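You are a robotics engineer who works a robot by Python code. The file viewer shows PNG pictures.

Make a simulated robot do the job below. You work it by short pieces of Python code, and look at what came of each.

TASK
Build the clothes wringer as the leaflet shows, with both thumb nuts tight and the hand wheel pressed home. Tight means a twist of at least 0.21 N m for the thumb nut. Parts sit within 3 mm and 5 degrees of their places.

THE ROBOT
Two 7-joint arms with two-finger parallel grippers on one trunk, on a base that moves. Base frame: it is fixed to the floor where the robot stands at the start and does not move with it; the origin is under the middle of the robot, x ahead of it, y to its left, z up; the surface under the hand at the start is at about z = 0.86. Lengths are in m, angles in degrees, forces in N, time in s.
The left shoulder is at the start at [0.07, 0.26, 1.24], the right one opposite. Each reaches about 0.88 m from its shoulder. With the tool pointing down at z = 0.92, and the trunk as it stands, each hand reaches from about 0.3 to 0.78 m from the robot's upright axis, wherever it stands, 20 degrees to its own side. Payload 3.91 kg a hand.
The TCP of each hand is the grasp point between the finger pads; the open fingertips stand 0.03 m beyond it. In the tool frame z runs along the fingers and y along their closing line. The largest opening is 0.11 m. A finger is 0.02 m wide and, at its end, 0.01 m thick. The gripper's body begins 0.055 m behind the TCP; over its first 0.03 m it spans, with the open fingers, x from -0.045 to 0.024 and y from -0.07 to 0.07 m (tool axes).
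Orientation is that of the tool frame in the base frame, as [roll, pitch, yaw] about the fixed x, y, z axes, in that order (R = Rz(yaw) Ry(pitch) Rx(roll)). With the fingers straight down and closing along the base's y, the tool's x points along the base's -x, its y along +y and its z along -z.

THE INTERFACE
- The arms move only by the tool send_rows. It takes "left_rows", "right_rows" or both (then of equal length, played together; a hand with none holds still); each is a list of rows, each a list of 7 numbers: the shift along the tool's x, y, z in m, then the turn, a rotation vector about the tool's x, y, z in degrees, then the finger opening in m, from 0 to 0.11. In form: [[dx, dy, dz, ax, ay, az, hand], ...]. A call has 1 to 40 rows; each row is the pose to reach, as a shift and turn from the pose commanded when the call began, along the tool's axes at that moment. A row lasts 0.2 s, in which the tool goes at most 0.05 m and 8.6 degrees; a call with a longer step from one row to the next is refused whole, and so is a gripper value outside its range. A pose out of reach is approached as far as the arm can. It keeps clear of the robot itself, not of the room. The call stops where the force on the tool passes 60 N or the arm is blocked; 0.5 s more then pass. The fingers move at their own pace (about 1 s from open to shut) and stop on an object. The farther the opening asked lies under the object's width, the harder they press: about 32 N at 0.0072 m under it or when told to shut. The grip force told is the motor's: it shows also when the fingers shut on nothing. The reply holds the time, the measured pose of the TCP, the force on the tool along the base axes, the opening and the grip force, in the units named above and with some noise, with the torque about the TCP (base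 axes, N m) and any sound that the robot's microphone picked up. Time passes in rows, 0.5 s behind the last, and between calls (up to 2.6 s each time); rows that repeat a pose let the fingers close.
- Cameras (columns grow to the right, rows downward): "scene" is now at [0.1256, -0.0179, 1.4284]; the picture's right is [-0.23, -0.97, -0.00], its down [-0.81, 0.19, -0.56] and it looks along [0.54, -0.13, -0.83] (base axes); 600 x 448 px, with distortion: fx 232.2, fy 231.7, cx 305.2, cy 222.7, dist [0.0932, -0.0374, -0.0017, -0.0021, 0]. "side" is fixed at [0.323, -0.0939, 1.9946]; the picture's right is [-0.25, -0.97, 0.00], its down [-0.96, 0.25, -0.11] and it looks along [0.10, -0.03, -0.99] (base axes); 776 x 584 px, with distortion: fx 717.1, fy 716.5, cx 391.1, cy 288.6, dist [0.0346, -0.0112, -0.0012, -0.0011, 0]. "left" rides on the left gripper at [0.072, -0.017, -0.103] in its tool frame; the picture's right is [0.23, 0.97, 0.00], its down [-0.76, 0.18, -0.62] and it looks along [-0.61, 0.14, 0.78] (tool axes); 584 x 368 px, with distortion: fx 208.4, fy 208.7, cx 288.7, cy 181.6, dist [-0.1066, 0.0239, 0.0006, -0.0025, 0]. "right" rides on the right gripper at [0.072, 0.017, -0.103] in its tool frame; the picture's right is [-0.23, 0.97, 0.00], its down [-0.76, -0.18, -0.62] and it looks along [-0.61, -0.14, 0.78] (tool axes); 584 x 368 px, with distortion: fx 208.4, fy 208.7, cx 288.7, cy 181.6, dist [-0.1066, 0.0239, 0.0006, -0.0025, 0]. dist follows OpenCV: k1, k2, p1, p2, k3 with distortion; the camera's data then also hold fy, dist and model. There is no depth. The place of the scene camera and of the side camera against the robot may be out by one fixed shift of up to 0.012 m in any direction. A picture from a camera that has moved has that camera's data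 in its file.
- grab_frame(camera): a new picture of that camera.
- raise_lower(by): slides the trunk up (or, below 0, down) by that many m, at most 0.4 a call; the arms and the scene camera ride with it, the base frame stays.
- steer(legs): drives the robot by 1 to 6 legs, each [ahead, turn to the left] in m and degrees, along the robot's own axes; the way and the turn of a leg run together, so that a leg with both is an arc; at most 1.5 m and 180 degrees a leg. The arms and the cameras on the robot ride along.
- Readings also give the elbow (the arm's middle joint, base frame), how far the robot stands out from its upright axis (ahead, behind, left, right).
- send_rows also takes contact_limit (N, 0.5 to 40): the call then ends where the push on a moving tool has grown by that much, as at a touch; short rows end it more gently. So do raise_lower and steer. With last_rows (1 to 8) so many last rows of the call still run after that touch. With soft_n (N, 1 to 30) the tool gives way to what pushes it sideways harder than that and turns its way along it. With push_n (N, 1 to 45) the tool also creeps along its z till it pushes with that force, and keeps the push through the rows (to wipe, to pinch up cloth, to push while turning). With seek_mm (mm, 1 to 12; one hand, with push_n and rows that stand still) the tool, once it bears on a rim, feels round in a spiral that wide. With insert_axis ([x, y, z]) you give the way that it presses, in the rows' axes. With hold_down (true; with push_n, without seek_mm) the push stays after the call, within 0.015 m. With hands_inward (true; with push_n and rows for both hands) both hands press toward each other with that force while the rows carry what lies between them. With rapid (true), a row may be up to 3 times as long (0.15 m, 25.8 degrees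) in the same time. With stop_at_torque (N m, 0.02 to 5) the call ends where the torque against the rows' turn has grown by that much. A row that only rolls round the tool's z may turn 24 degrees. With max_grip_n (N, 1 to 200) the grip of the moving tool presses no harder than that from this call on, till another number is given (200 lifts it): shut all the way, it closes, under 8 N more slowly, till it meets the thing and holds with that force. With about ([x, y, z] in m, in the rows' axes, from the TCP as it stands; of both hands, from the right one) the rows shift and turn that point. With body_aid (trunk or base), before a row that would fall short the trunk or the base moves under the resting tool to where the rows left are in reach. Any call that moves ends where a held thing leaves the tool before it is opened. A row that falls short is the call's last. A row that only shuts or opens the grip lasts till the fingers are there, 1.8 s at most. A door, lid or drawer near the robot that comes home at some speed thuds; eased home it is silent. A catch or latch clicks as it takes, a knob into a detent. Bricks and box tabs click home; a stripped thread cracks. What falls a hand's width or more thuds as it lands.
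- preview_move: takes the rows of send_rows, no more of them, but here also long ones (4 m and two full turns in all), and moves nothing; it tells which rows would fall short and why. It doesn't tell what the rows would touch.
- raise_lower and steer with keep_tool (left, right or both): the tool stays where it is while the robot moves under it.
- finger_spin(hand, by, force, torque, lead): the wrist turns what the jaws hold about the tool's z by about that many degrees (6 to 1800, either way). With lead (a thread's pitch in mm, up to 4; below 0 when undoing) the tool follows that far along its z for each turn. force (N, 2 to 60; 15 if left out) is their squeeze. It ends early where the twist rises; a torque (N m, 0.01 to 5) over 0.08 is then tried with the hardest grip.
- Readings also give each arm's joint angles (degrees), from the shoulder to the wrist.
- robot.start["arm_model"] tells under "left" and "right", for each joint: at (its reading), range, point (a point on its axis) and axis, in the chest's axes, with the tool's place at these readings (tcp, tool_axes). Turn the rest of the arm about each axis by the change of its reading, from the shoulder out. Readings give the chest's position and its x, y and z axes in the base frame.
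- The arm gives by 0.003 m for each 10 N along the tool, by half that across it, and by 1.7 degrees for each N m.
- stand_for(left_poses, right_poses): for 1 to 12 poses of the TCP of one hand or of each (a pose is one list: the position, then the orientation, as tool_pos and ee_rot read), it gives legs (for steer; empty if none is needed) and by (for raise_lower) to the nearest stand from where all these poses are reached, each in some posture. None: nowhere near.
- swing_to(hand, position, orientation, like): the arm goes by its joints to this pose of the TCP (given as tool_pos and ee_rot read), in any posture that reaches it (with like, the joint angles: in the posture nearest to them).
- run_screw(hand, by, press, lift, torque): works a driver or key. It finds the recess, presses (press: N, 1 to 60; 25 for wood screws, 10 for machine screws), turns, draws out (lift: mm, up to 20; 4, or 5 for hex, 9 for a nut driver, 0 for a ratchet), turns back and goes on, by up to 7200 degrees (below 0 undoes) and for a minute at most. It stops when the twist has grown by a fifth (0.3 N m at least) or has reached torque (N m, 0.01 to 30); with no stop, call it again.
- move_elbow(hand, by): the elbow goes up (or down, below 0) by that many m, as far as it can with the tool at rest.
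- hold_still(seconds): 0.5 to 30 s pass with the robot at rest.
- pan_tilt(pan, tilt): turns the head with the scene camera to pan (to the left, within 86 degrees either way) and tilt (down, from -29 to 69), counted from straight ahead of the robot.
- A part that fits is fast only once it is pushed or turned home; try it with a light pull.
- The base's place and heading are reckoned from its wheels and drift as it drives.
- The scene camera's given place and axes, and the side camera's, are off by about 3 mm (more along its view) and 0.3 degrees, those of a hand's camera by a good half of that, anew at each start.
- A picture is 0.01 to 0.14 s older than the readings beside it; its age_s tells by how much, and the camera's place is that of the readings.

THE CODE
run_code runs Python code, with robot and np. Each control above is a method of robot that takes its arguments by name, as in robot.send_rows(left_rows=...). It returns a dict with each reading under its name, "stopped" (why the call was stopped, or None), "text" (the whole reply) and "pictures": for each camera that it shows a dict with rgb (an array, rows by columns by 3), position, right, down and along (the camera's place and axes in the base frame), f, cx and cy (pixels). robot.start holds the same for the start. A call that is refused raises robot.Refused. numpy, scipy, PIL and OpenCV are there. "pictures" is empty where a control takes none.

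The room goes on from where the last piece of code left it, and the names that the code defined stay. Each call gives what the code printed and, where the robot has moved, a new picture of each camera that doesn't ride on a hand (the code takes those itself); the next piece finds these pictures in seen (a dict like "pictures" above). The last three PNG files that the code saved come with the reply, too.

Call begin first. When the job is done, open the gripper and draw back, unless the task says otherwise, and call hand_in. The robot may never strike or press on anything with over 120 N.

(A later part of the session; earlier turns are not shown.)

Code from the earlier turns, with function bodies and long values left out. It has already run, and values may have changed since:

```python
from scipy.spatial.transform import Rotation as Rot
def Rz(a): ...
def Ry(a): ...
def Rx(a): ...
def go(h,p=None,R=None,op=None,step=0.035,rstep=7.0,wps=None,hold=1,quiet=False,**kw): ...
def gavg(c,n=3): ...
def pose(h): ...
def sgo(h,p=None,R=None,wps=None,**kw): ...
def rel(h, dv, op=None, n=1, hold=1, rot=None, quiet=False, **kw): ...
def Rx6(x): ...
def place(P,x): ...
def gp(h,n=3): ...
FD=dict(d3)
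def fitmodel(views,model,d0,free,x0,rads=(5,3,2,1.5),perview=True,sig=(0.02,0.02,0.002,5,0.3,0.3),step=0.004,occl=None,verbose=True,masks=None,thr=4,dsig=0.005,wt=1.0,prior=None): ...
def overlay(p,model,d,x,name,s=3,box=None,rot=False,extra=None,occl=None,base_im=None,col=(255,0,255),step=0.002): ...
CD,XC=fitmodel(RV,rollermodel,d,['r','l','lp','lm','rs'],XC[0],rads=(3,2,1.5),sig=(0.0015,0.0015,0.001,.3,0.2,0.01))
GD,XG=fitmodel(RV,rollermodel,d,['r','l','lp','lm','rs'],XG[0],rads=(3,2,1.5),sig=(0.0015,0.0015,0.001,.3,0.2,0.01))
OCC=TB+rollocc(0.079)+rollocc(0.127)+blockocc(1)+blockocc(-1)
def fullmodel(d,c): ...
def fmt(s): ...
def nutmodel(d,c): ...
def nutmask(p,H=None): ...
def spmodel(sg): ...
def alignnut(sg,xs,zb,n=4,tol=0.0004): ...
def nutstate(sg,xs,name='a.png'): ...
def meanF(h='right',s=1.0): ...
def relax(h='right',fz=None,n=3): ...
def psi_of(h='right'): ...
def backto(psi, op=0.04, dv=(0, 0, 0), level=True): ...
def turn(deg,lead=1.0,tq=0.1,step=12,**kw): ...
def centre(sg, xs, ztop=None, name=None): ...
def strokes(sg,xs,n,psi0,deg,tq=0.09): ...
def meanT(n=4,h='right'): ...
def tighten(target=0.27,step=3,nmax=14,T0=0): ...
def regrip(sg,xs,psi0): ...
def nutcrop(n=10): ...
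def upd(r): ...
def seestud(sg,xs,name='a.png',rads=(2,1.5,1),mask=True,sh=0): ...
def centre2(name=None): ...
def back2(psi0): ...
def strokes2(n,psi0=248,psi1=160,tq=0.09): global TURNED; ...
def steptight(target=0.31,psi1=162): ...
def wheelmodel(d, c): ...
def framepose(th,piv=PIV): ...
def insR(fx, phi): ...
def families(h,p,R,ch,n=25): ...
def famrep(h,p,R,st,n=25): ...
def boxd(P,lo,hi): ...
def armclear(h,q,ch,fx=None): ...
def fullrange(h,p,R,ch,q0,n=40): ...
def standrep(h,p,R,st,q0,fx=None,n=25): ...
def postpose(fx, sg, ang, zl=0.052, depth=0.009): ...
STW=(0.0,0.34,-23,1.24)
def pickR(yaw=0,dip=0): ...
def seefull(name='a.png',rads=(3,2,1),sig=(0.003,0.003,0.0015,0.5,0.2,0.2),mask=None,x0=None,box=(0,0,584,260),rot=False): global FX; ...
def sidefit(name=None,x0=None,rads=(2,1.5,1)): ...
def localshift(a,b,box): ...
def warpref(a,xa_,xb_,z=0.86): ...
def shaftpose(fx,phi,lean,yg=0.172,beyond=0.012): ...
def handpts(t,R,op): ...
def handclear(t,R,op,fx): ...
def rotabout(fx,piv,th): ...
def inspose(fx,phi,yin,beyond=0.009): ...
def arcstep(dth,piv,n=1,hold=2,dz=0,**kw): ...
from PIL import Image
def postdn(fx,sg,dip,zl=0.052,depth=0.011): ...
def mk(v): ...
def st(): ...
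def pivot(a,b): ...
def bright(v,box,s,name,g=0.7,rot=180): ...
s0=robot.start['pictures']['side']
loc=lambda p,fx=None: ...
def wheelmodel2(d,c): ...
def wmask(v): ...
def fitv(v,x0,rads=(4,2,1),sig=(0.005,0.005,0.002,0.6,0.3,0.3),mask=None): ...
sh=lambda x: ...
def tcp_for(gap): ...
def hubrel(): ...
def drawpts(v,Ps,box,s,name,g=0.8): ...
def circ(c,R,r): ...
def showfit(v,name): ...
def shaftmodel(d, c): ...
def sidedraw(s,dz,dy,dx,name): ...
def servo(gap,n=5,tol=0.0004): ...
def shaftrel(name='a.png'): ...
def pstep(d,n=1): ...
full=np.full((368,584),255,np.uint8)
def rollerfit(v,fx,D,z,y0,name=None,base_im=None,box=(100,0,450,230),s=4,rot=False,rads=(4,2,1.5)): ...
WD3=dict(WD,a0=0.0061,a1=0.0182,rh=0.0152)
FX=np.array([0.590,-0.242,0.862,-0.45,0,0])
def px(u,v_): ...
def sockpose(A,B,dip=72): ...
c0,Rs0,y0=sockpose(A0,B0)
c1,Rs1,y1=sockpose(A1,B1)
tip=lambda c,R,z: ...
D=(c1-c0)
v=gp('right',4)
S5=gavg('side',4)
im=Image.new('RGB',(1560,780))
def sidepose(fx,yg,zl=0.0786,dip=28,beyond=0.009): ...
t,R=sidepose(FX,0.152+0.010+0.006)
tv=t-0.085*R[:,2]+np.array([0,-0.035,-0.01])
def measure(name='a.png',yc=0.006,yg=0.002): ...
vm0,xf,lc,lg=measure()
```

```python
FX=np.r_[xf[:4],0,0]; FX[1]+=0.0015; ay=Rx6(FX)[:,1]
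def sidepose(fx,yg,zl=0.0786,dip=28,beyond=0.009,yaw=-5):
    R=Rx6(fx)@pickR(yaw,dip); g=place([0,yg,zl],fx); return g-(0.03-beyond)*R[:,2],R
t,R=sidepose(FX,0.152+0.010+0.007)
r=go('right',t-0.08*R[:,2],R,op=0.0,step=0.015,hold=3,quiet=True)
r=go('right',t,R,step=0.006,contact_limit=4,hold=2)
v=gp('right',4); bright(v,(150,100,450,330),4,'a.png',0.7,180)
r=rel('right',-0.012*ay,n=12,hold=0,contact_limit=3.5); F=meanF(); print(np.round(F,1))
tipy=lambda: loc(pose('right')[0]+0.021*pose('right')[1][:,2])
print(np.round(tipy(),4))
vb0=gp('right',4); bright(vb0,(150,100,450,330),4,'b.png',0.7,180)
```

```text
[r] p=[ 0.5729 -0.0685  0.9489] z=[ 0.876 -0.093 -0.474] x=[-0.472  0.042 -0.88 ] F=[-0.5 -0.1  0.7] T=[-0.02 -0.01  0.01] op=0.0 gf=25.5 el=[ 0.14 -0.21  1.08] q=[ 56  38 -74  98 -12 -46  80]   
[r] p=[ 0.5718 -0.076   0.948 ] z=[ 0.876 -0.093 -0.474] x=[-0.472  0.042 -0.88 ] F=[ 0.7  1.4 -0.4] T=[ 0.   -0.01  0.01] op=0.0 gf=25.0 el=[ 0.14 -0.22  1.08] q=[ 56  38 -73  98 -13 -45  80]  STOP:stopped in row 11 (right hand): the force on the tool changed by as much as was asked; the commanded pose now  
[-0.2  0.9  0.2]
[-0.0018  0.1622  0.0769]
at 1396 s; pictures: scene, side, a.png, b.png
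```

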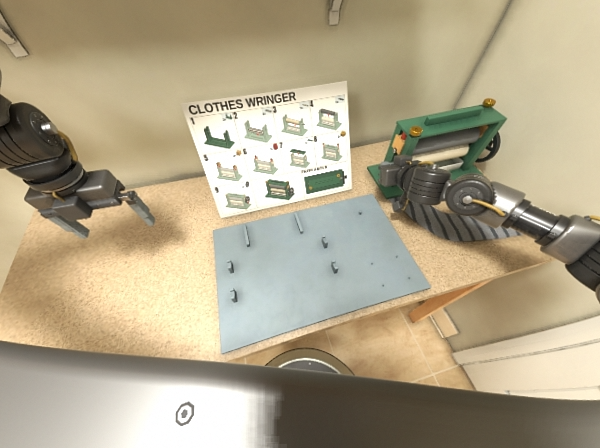

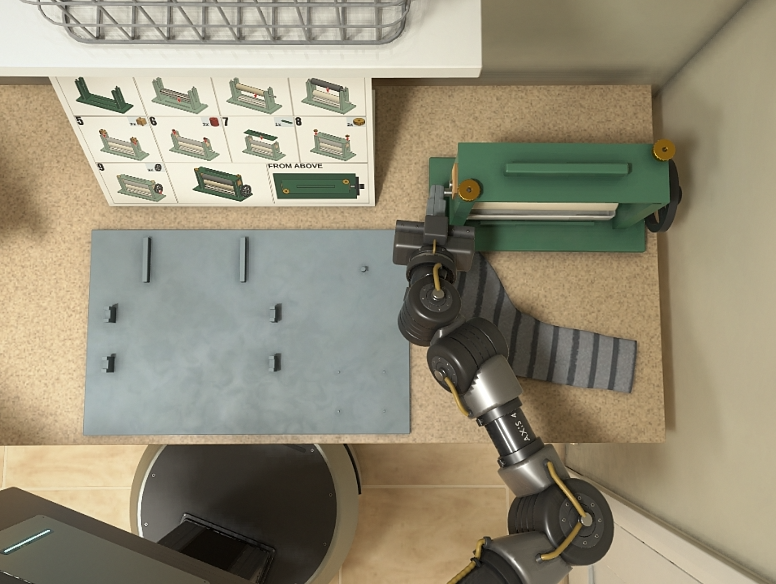

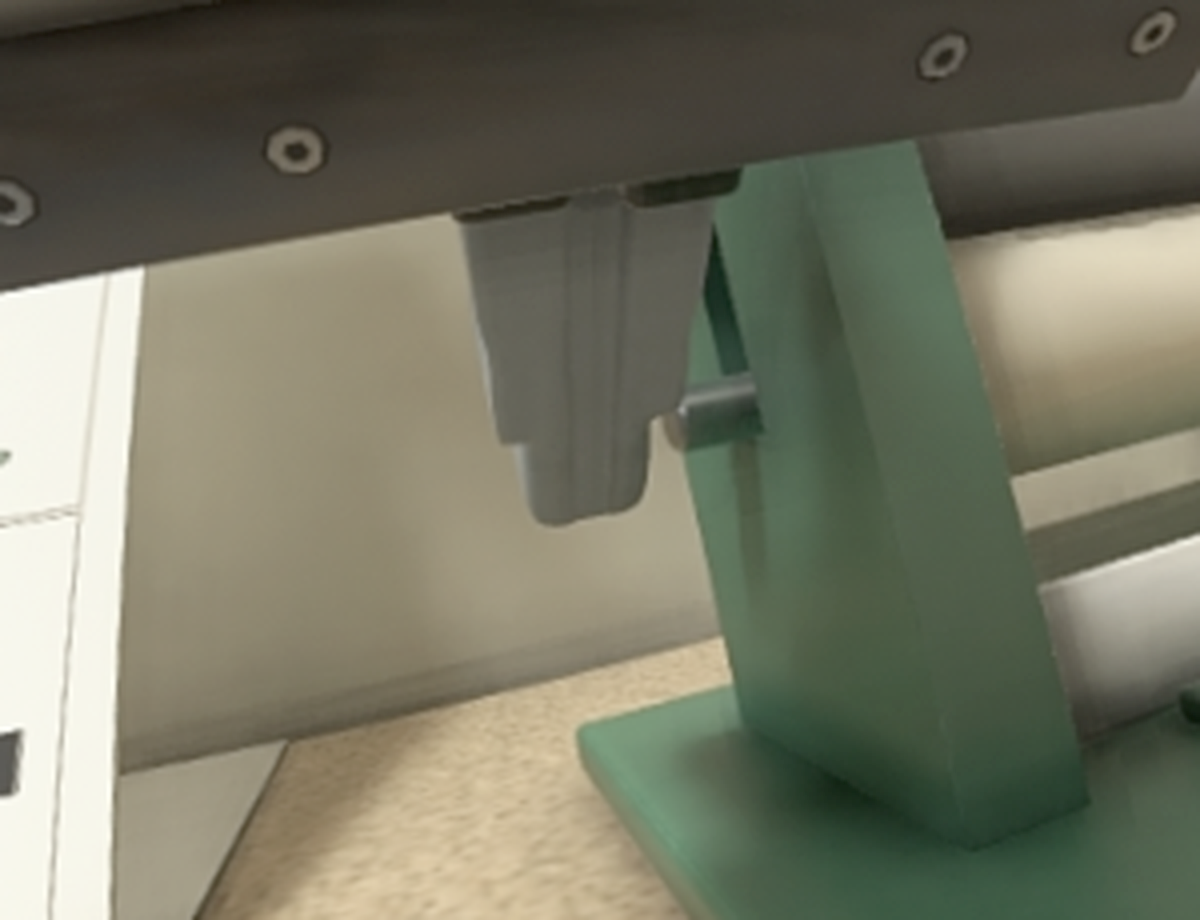

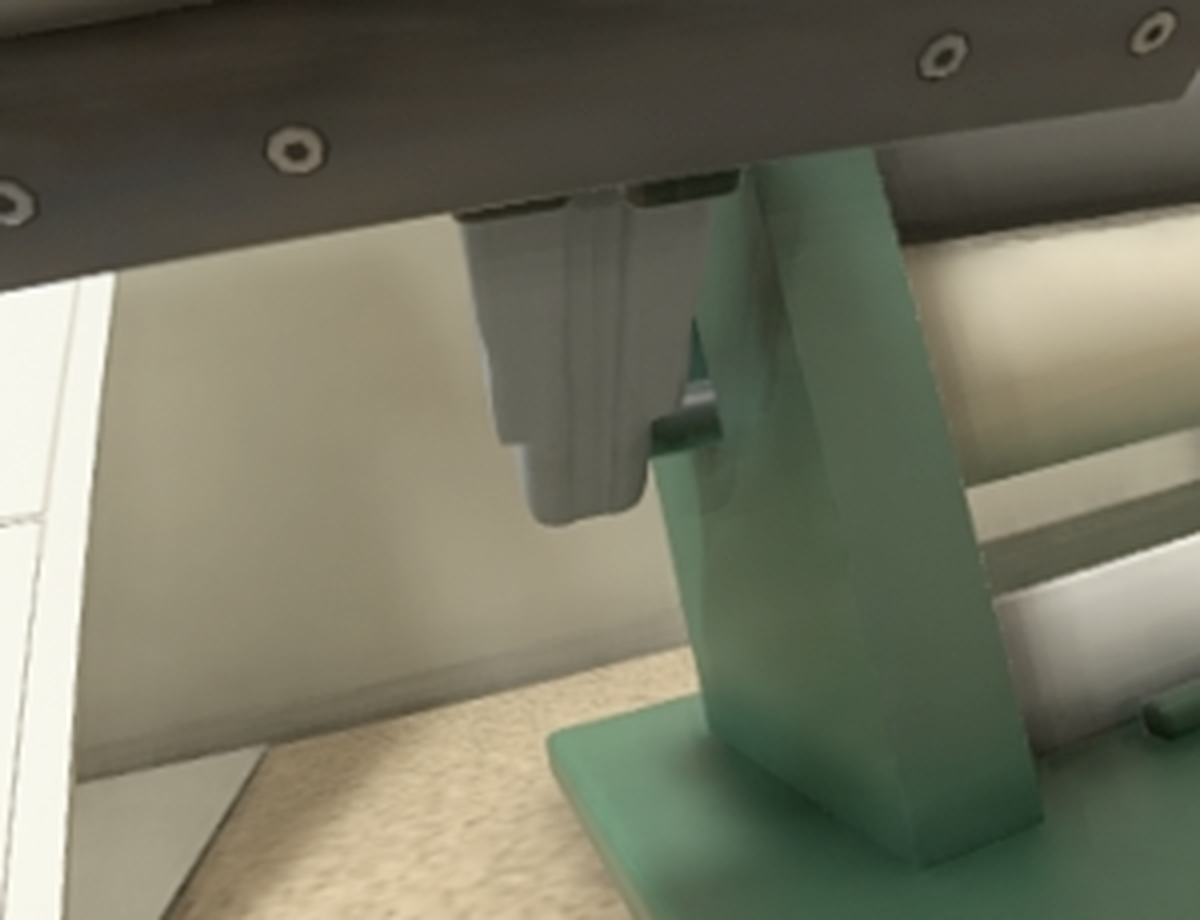

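```python
y00=tipy()[1]; SR0=gavg('side',4)
def rstep(d):
    rel('right',-d*ay,hold=1,quiet=True); F=Rx6(FX).T@meanF('right',0.5); s_=gavg('side',3)
    w=localshift(SR0,s_,(668,180,690,215)); c=localshift(SR0,s_,(604,202,622,213))
    tr=(y00-tipy()[1])*1000; print('F',np.round(F,1),'tcp travel %.1f'%tr,'wheel px',w,'roller px',c); return F,tr,w
for i in range(16):
    F,tr,w=rstep(0.0012)
    if F[1]>20 or tr>4.0 or (w is not None and w[0]>2.6): break
```

```text
F [-1.2  3.1  0.2] tcp travel 0.3 wheel px [ 0.01 -0.02] roller px [ 0.01 -0.03]
F [-0.5  4.7 -0.1] tcp travel 0.4 wheel px [ 0.03 -0.03] roller px [ 0.   -0.01]
F [-0.6  5.8 -0.3] tcp travel 1.6 wheel px [ 0.   -0.01] roller px [ 0.01 -0.  ]
F [ 0.1  7.3 -0.5] tcp travel 1.8 wheel px [0.04 0.  ] roller px [0.04 0.01]
F [-1.1  9.3 -2.3] tcp travel 2.2 wheel px [ 0.07 -0.05] roller px [ 0.02 -0.02]
F [-0.8  8.8 -0.7] tcp travel 2.9 wheel px [0.54 0.27] roller px [ 1.23 -0.01]
F [-0.5  6.9 -2.2] tcp travel 6.3 wheel px [ 0.4  -0.16] roller px [ 3.45 -0.06]
at 1403 s; pictures: scene, side
```

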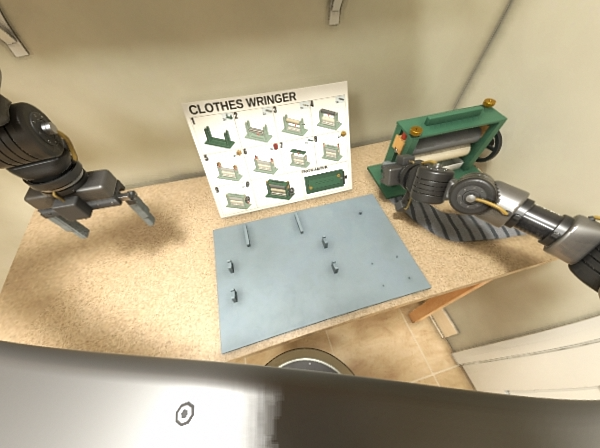

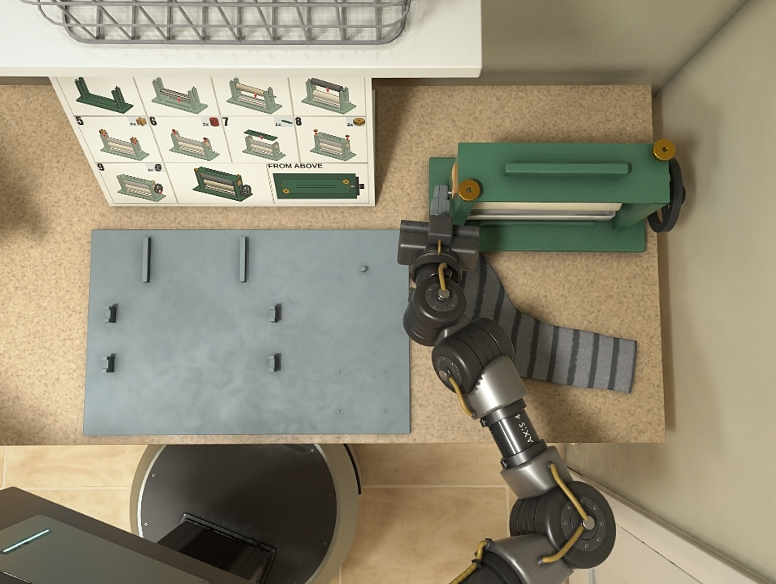

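```python
rel('right',0.012*ay,n=3,hold=1,quiet=True)
R=pose('right')[1]
rel('right',-0.075*R[:,2],n=5,hold=0,quiet=True)
r=go('right',*vm0['tcp'],op=0.09,step=0.015,hold=3)
vm1,xf,lc,lg=measure('a.png',0.001,0.0)
```

```text
[r] p=[ 0.4984 -0.107   0.9767] z=[ 0.884 -0.007 -0.468] x=[-0.468  0.009 -0.884] F=[0.  0.6 0.2] T=[-0.01 -0.01  0.  ] op=0.0902 gf=0.1 el=[ 0.06 -0.26  1.1 ] q=[ 54  52 -70 111 -17 -40  82]   
{} n [450] mad 0.17 [[ 0.5902 -0.2409  0.8627 -0.6194 -0.3659  0.4409]]
roller in frame [ 0.2  1.3 78. ]
roller in frame [  1.5  -3.3 126.1]
at 1407 s; pictures: scene, side, a.png
```

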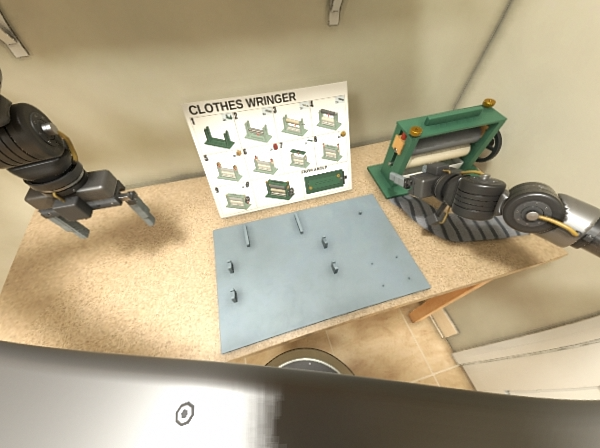

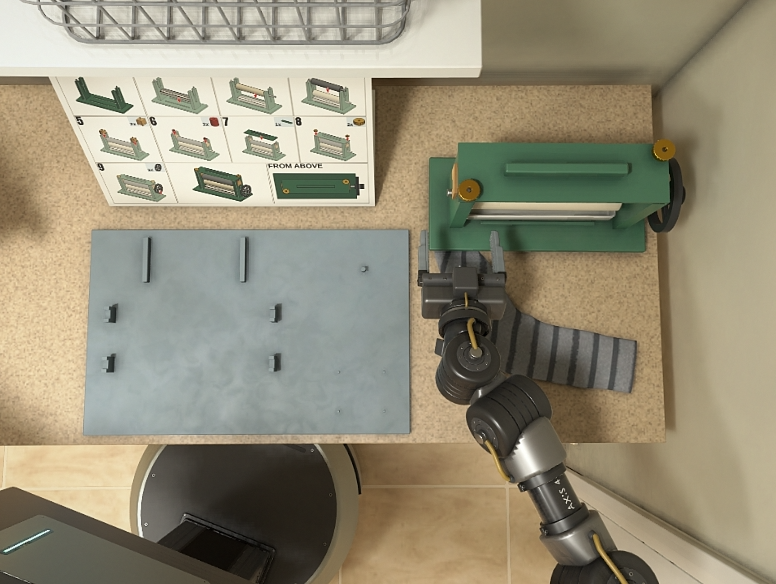

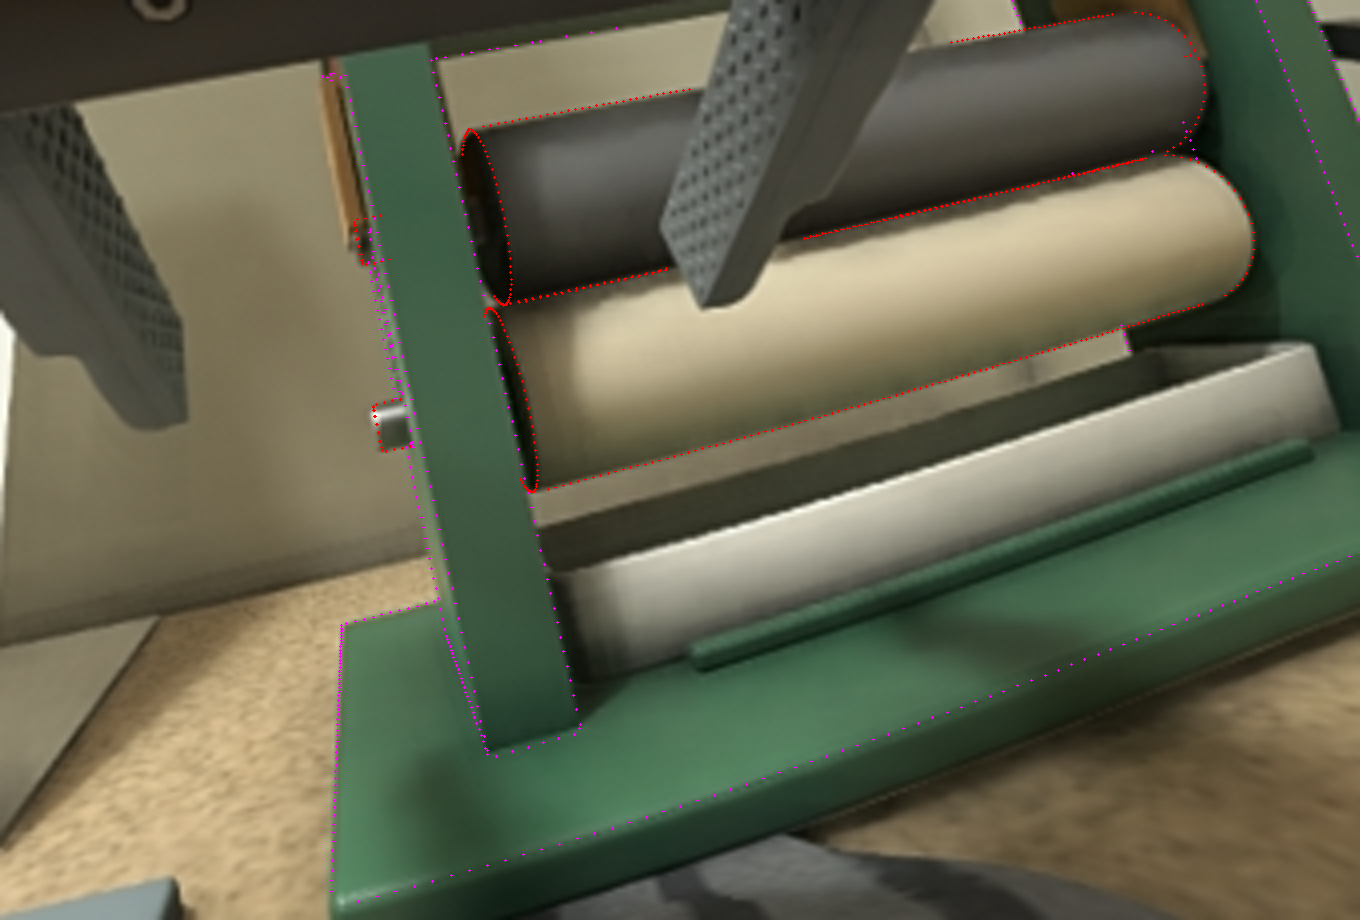

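```python
t,R=sidepose(FX,0.147+0.010+0.008,beyond=0.006,yaw=-12); print(handclear(t,R,0.0,FX))
r=sgo('right',t-0.08*R[:,2],R,op=0.0,step=0.015,hold=3,quiet=True)
r=go('right',t,R,step=0.006,contact_limit=4,hold=2)
r=rel('right',-0.012*ay,n=12,hold=0,contact_limit=3.5); F=meanF(); print(np.round(F,1),np.round(tipy(),4))
vb0=gp('right',4); bright(vb0,(150,100,450,330),4,'a.png',0.7,180)
```

```text
{'finger': (0.397, 0.004, 0.08), 'tip': (0.4, 0.008, 0.068), 'body': (0.355, 0.014, 0.096), 'body2': (0.371, 0.038, 0.096), 'cam': (0.429, 0.068, 0.026)}
[r] p=[ 0.5727 -0.0718  0.9516] z=[ 0.862 -0.194 -0.468] x=[-0.456  0.104 -0.884] F=[-0.   0.4  0. ] T=[ 0.01 -0.02  0.  ] op=0.0001 gf=22.0 el=[ 0.15 -0.21  1.07] q=[ 56  36 -74  99  -9 -55  81]   
[r] p=[ 0.5737 -0.0796  0.9522] z=[ 0.862 -0.191 -0.469] x=[-0.458  0.103 -0.883] F=[-0.7  0.6  0.3] T=[ 0.01 -0.01 -0.01] op=0.0001 gf=21.4 el=[ 0.15 -0.21  1.07] q=[ 56  37 -74  99 -10 -53  82]  STOP:stopped in row 12 (right hand): the force on the tool changed by as much as was asked; the commanded pose now  
[ 0.1  1.4 -0.5] [-0.0001  0.1562  0.0814]
at 1416 s; pictures: scene, side, a.png
```

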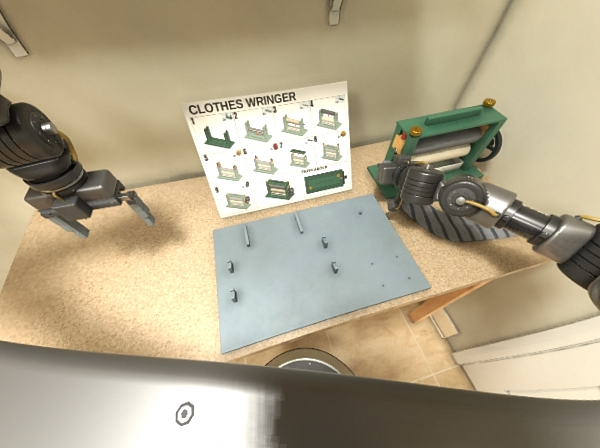

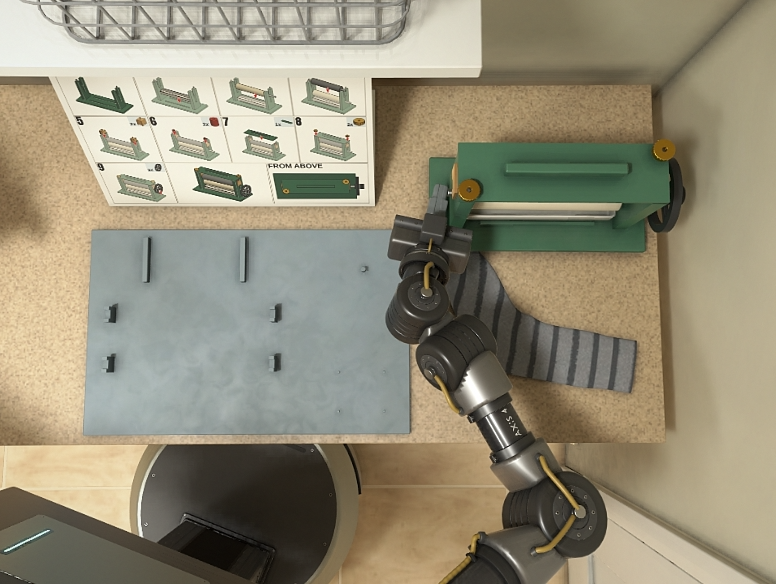

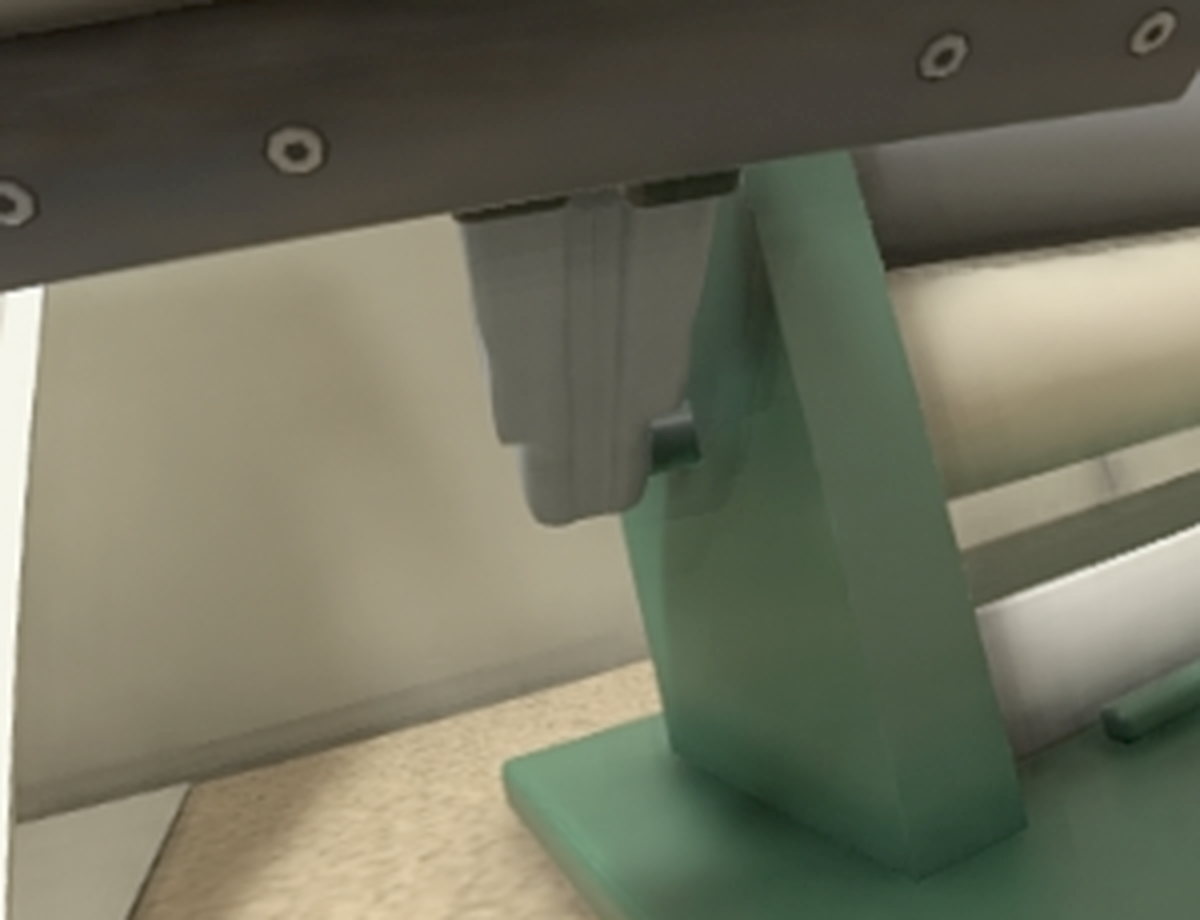

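```python
y00=tipy()[1]; SR0=gavg('side',5)
def edgecol(s_,rows,c0,c1,sign):
    A=s_['rgb'][rows[0]:rows[1],c0:c1].astype(float).mean(2).mean(0); g=sign*np.diff(A); i=int(np.argmax(g)); lo,hi=max(i-2,0),min(i+3,len(g)); w=np.clip(g[lo:hi],0,None)
    return c0+0.5+float((np.arange(lo,hi)*w).sum()/w.sum())
def marks(s_): return np.array([edgecol(s_,(204,209),606,626,-1),edgecol(s_,(191,197),678,696,1)])
m0=marks(SR0); print(m0)
def rstep(d,direction=-1):
    rel('right',direction*d*ay,hold=1,quiet=True); F=Rx6(FX).T@meanF('right',0.5); m=(marks(gavg('side',3))-m0)*1.47
    tr=(y00-tipy()[1])*1000; print('F',np.round(F,1),'tcp travel %.1f'%tr,'roller, stub mm',np.round(m,1)); return F,tr,m
for i in range(22):
    F,tr,m=rstep(0.0012 if i<8 else 0.0009)
    if F[1]>22 or m.mean()>3.2 or tr>6.5: break
```

```text
[620.4163 684.9908]
F [ 0.3  3.4 -1. ] tcp travel 0.1 roller, stub mm [0. 0.]
F [ 0.6  5.4 -1.5] tcp travel -0.3 roller, stub mm [0. 0.]
F [-0.6  7.1 -1.3] tcp travel -0.1 roller, stub mm [0. 0.]
F [ 0.1  8.4 -1.5] tcp travel 0.0 roller, stub mm [0.  0.1]
F [ 0.8 10.  -1.6] tcp travel 1.1 roller, stub mm [0.1 0.1]
F [-0.8 11.6 -1.6] tcp travel 1.3 roller, stub mm [0.1 0.1]
F [-0.6 13.  -2. ] tcp travel -0.3 roller, stub mm [0.2 0.2]
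F [-1.7 14.8 -2.3] tcp travel -0.1 roller, stub mm [0.3 0.2]
F [-1.6 16.3 -2.6] tcp travel 2.4 roller, stub mm [0.4 0.3]
F [-0.8 16.3 -2.6] tcp travel 2.6 roller, stub mm [0.6 0.6]
F [ 0.8 11.7 -3.8] tcp travel 6.6 roller, stub mm [5.  5.5]
at 1427 s; pictures: scene, side
```

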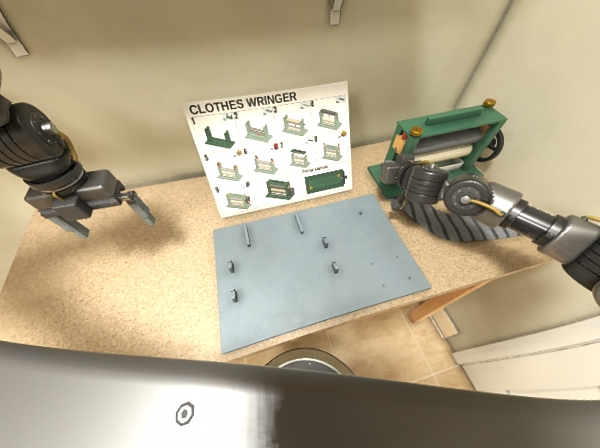

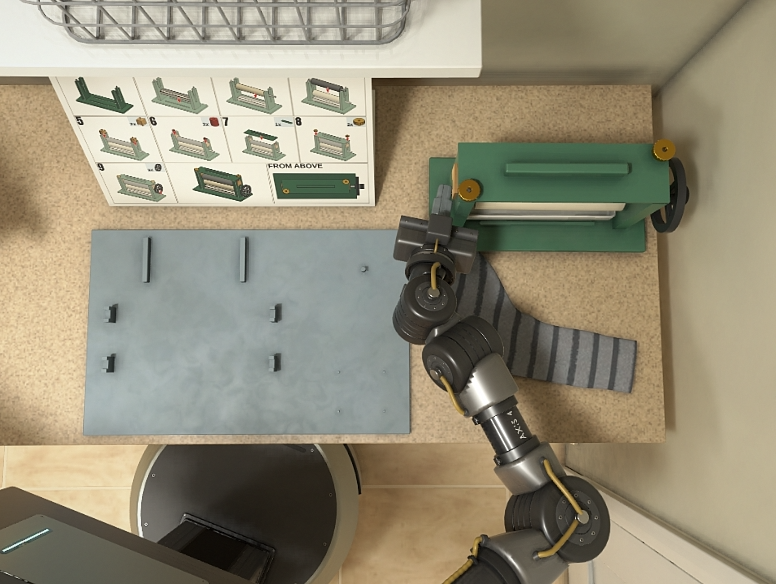

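```python
rel('right',0.016*ay,n=3,hold=1,quiet=True)
R=pose('right')[1]
rel('right',-0.075*R[:,2],n=5,hold=0,quiet=True)
r=go('right',*vm0['tcp'],op=0.09,step=0.015,hold=3)
vm2,xf,lc,lg=measure('a.png',-0.0035,-0.003)
FR=np.array([0.5915,-0.2395,0.862,-0.6,0,0])
def stubpose(fx,phi,lam,gap,yend=0.2065,beyond=0.016):
    R=insR(fx,phi)@Ry(-lam); u=insR(fx,phi)[:,2]
    c=place([0,-yend,0.0786],fx)-0.0145*u          # front edge of the stub's end face
    return c-(0.0102+gap)*R[:,0]-(0.03-beyond)*R[:,2],R
def rimclear(t,R,fx,yin):
    a=np.linspace(0,2*np.pi,90); P=np.concatenate([np.c_[r_*np.cos(a),np.full(90,-(yin+0.0182)),0.0786+r_*np.sin(a)] for r_ in (0.0457,0.057)]); L=(place(P,fx)-t)@R
    return round(float(min(boxd(L,[-0.0105,-0.011,0],[0.0105,0.011,0.03]).min(),boxd(L,[-0.012,-0.016,-0.056],[0.012,0.016,0]).min(),boxd(L,[-0.045,-0.07,-0.125],[0.024,0.07,-0.055]).min())),4)
for lam in (14,17,20,23):
    t,R=stubpose(FR,20,lam,0.0); t2,_=stubpose(FR,20,lam,0.005)
    print(lam,np.round(R[:,2],2),'rim',rimclear(t,R,FR,0.1685),handclear(t2,R,0.0,FR)); print('   ',standrep('right',t2,R,STW,[60,37,-58,34,-13,13,150],FR))
```

```text
[r] p=[ 0.4965 -0.1069  0.975 ] z=[ 0.886 -0.023 -0.463] x=[-0.463  0.008 -0.886] F=[-0.8 -0.  -1.2] T=[-0.01 -0.01 -0.02] op=0.0899 gf=0.1 el=[ 0.06 -0.26  1.1 ] q=[ 53  52 -69 112 -16 -41  81]   
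{} n [456] mad 0.18 [[ 0.5897 -0.2419  0.8622 -0.8128 -0.4716  0.4063]]
roller in frame [-0.2 -3.5 78.1]
roller in frame [  1.2  -3.2 126.2]
14 [ 0.91 -0.25 -0.33] rim 0.0071 {'finger': (0.018, 0.053, 0.072), 'tip': (0.013, 0.063, 0.072), 'body': (0.001, 0.038, 0.042), 'body2': (0.004, 0.039, 0.06), 'cam': (0.089, 0.018, 0.1)}
    q [ 64  37 -66  29 -11  14 152] m 26 el [ 0.15 -0.23  1.11] best {'wall': 0.009, 'table': 0.078, 'shelf': 0.465, 'frame': 0.051} worst {'wall': 0.008, 'table': 0.078, 'shelf': 0.404, 'frame': 0.051} j7 [105. 170.]
17 [ 0.9  -0.3  -0.33] rim 0.0047 {'finger': (0.019, 0.051, 0.072), 'tip': (0.013, 0.062, 0.073), 'body': (0.005, 0.034, 0.041), 'body2': (0.01, 0.036, 0.059), 'cam': (0.093, 0.012, 0.098)}
    q [ 61  37 -59  34 -11   7 148] m 32 el [ 0.14 -0.23  1.1 ] best {'wall': 0.015, 'table': 0.078, 'shelf': 0.47, 'frame': 0.048} worst {'wall': 0.015, 'table': 0.078, 'shelf': 0.416, 'frame': 0.048} j7 [ 20. 170.]
20 [ 0.88 -0.35 -0.32] rim 0.0023 {'finger': (0.021, 0.048, 0.072), 'tip': (0.012, 0.062, 0.073), 'body': (0.01, 0.031, 0.041), 'body2': (0.016, 0.032, 0.058), 'cam': (0.098, 0.006, 0.096)}
    q [ 58  37 -52  38 -11   1 143] m 36 el [ 0.14 -0.23  1.09] best {'wall': 0.021, 'table': 0.077, 'shelf': 0.469, 'frame': 0.044} worst {'wall': 0.021, 'table': 0.077, 'shelf': 0.409, 'frame': 0.044} j7 [ 17. 170.]
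23 [ 0.86 -0.4  -0.31] rim 0.0 {'finger': (0.022, 0.045, 0.072), 'tip': (0.012, 0.061, 0.073), 'body': (0.014, 0.027, 0.04), 'body2': (0.022, 0.029, 0.057), 'cam': (0.102, 0.0, 0.094)}
    q [ 55  37 -46  41 -11  -5 138] m 39 el [ 0.13 -0.22  1.08] best {'wall': 0.028, 'table': 0.077, 'shelf': 0.468, 'frame': 0.04} worst {'wall': 0.028, 'table': 0.077, 'shelf': 0.403, 'frame': 0.04} j7 [ 15. 170.]
at 1431 s; pictures: scene, side, a.png
```

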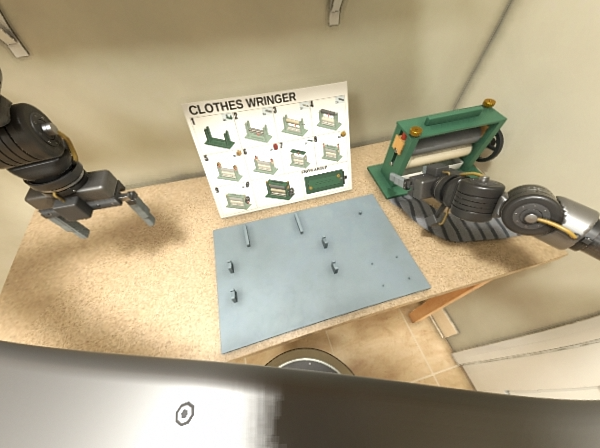

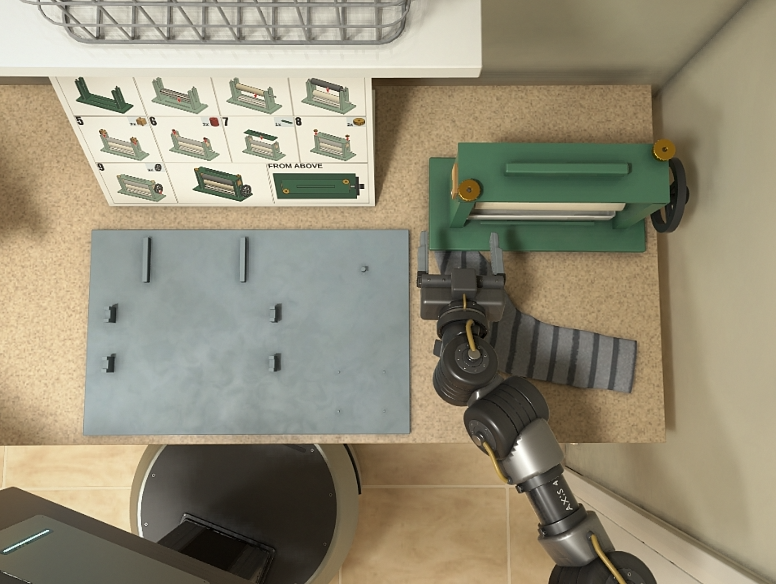

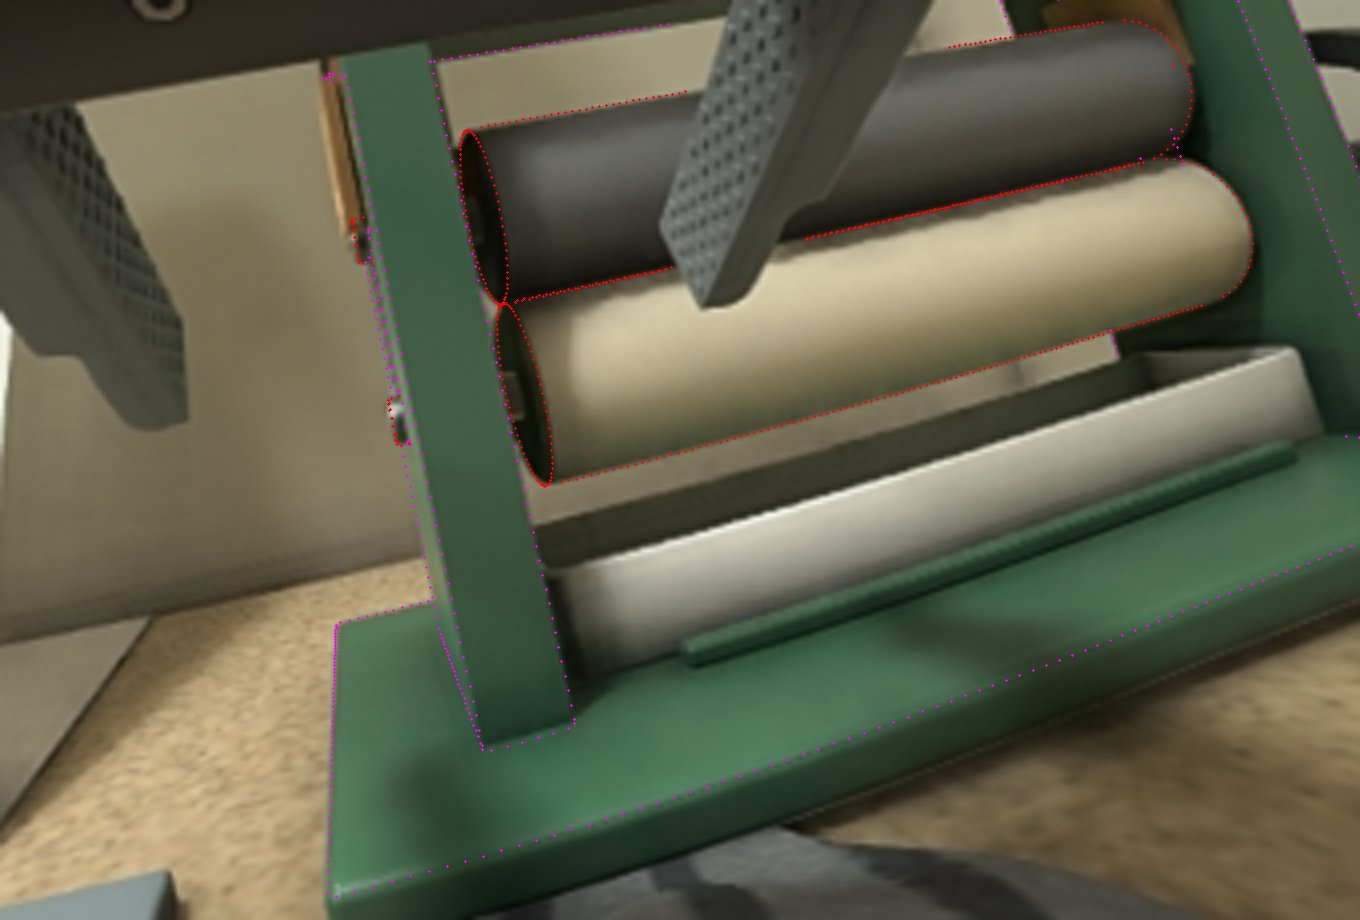

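```python
t,R=stubpose(FR,20,19,0.005,beyond=0.009); print(handclear(t,R,0.0,FR),rimclear(*stubpose(FR,20,19,0.0,beyond=0.009),FR,0.1685))
print(standrep('right',t,R,STW,[60,37,-58,34,-13,13,150],FR))
pre=t-0.075*R[:,2]
p,R0=pose('right')
r=sgo('right',wps=[(np.array([0.45,-0.17,1.02]),R0),(np.array([0.44,-0.32,1.02]),R),(pre,R)],op=0.0)
v=gp('right',5); bx=(100,0,450,230)
xf=fitv(v,FR,rads=(5,3,2,1),mask=full); print(np.round(xf,4))
Rwh=Rx6(FR)@Rx(90); xw=np.r_[place([0,-0.168,0.0786],FR),Rot.from_matrix(Rwh@Rz(45)).as_euler('ZXY',degrees=True)]
def wheely(d,c):
    # the wheel with its axis along -y, origin at the hub's inner face
    M=Rx(90); E,B=wheelmodel(d,M.T@c); s_=d['rh']*0.7
    return [(M@a,M@b) for a,b in E],[([-s_,-d['L']+0.001,-s_],[s_,-0.001,s_])]
xw=np.r_[place([0,-0.168,0.0786],FR),FR[3],0,0]
d,X=fitmodel([v],wheely,WD3,[],xw,rads=(8,5,3,2,1),sig=(0.005,0.005,0.004,0.5,0.5,0.01),step=0.002)
print('wheel in frame',np.round(Rx6(xf).T@(X[0][:3]-xf[:3])*1000,1))
im=overlay(v,fullmodel,FD,xf,None,4,box=bx,occl=OCC,step=0.003)
overlay(v,wheely,WD3,X[0],'a.png',4,box=bx,base_im=im,col=(0,255,255),step=0.003)
```

```text
{'finger': (0.023, 0.049, 0.074), 'tip': (0.015, 0.06, 0.075), 'body': (0.011, 0.032, 0.043), 'body2': (0.016, 0.039, 0.061), 'cam': (0.099, 0.015, 0.099)} 0.0031
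q [ 56  38 -46  41 -14   0 139] m 38 el [ 0.13 -0.23  1.08] best {'wall': 0.022, 'table': 0.08, 'shelf': 0.474, 'frame': 0.05} worst {'wall': 0.022, 'table': 0.079, 'shelf': 0.412, 'frame': 0.05} j7 [ 20. 170.]
[r] p=[ 0.4836 -0.4291  0.9787] z=[ 0.885 -0.332 -0.325] x=[ 0.312  0.943 -0.113] F=[ 0.2 -0.1  1.3] T=[-0.05 -0.   -0.01] op=0.0002 gf=24.4 el=[ 0.03 -0.27  1.11] q=[ 48  57 -55  70  -8 -10 156] {'wall': 0.042}  
{} n [146] mad 0.17 [[ 0.5888 -0.2389  0.859  -0.744  -0.3792  0.2104]]
[ 0.5888 -0.2389  0.859  -0.744  -0.3792  0.2104]
{} n [346] mad 0.09 [[ 0.5882 -0.4082  0.9372 -0.8924 -0.2528  0.    ]]
wheel in frame [   1.3 -169.8   77.1]
at 1436 s; pictures: scene, side, a.png
```

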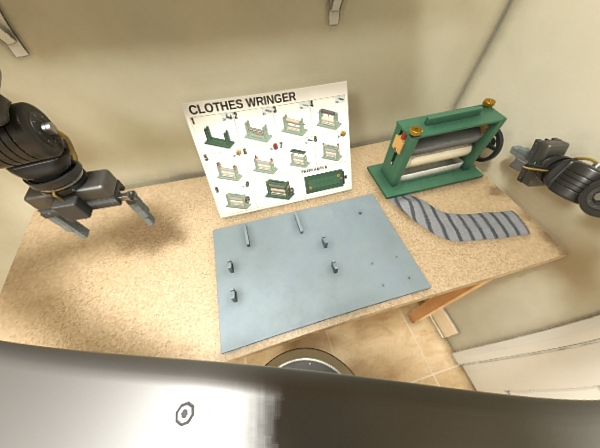

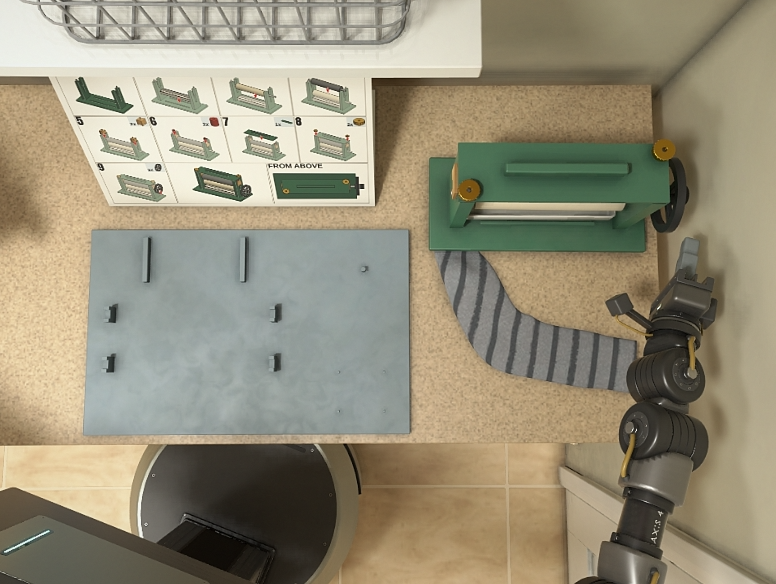

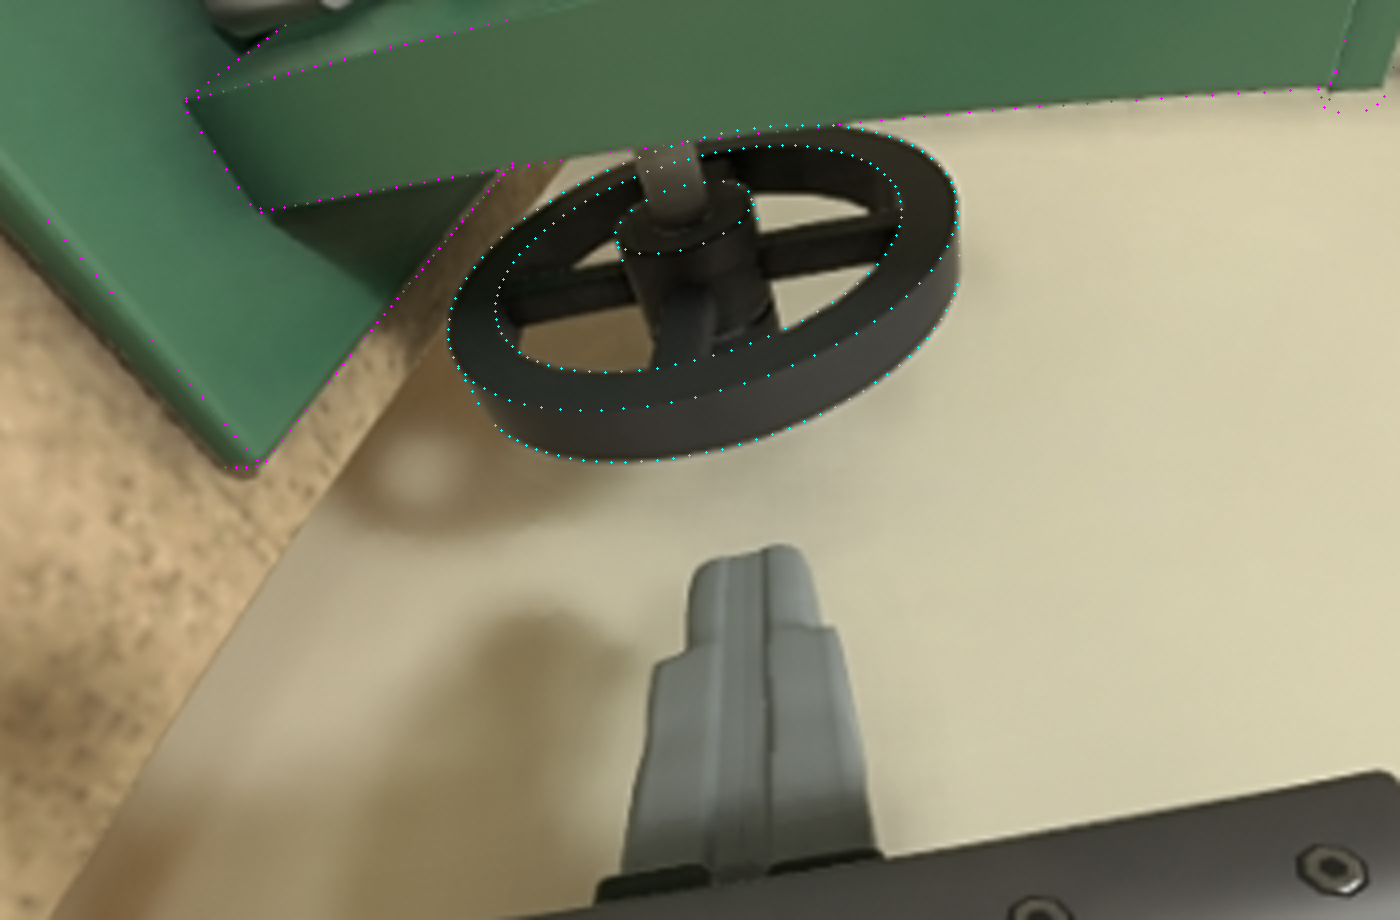

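```python
FW=np.r_[0,0,0,-0.7,0,0]; FW[:3]=X[0][:3]-Rx6(FW)@np.array([0,-0.168,0.0786]); ay=Rx6(FW)[:,1]
t,R=stubpose(FW,20,19,0.005,yend=0.207,beyond=0.010); print(t,handclear(t,R,0.0,FW))
r=go('right',t-0.06*R[:,2],R,step=0.006,hold=2,quiet=True)
r=go('right',t,R,step=0.004,contact_limit=3,hold=2)
v=gp('right',4); bright(v,(100,0,450,230),4,'a.png',0.7,0)
s=gavg('side',4); Image.fromarray(s['rgb'].astype(np.uint8)).crop((600,140,740,300)).resize((980,1120),Image.BICUBIC).save('b.png')
```

```text
[ 0.5515 -0.4546  0.9503] {'finger': (0.021, 0.049, 0.07), 'tip': (0.013, 0.06, 0.071), 'body': (0.009, 0.032, 0.04), 'body2': (0.015, 0.038, 0.057), 'cam': (0.097, 0.014, 0.095)}
[r] p=[ 0.5489 -0.4532  0.9509] z=[ 0.885 -0.339 -0.32 ] x=[ 0.321  0.941 -0.11 ] F=[-0.3 -0.5 -0.4] T=[ 0.   -0.01  0.02] op=0.0002 gf=24.9 el=[ 0.13 -0.23  1.1 ] q=[ 57  42 -58  42  -8   2 150] {'wall': 0.017, 'table': 0.035}
at 1441 s; pictures: scene, side, a.png, b.png
```

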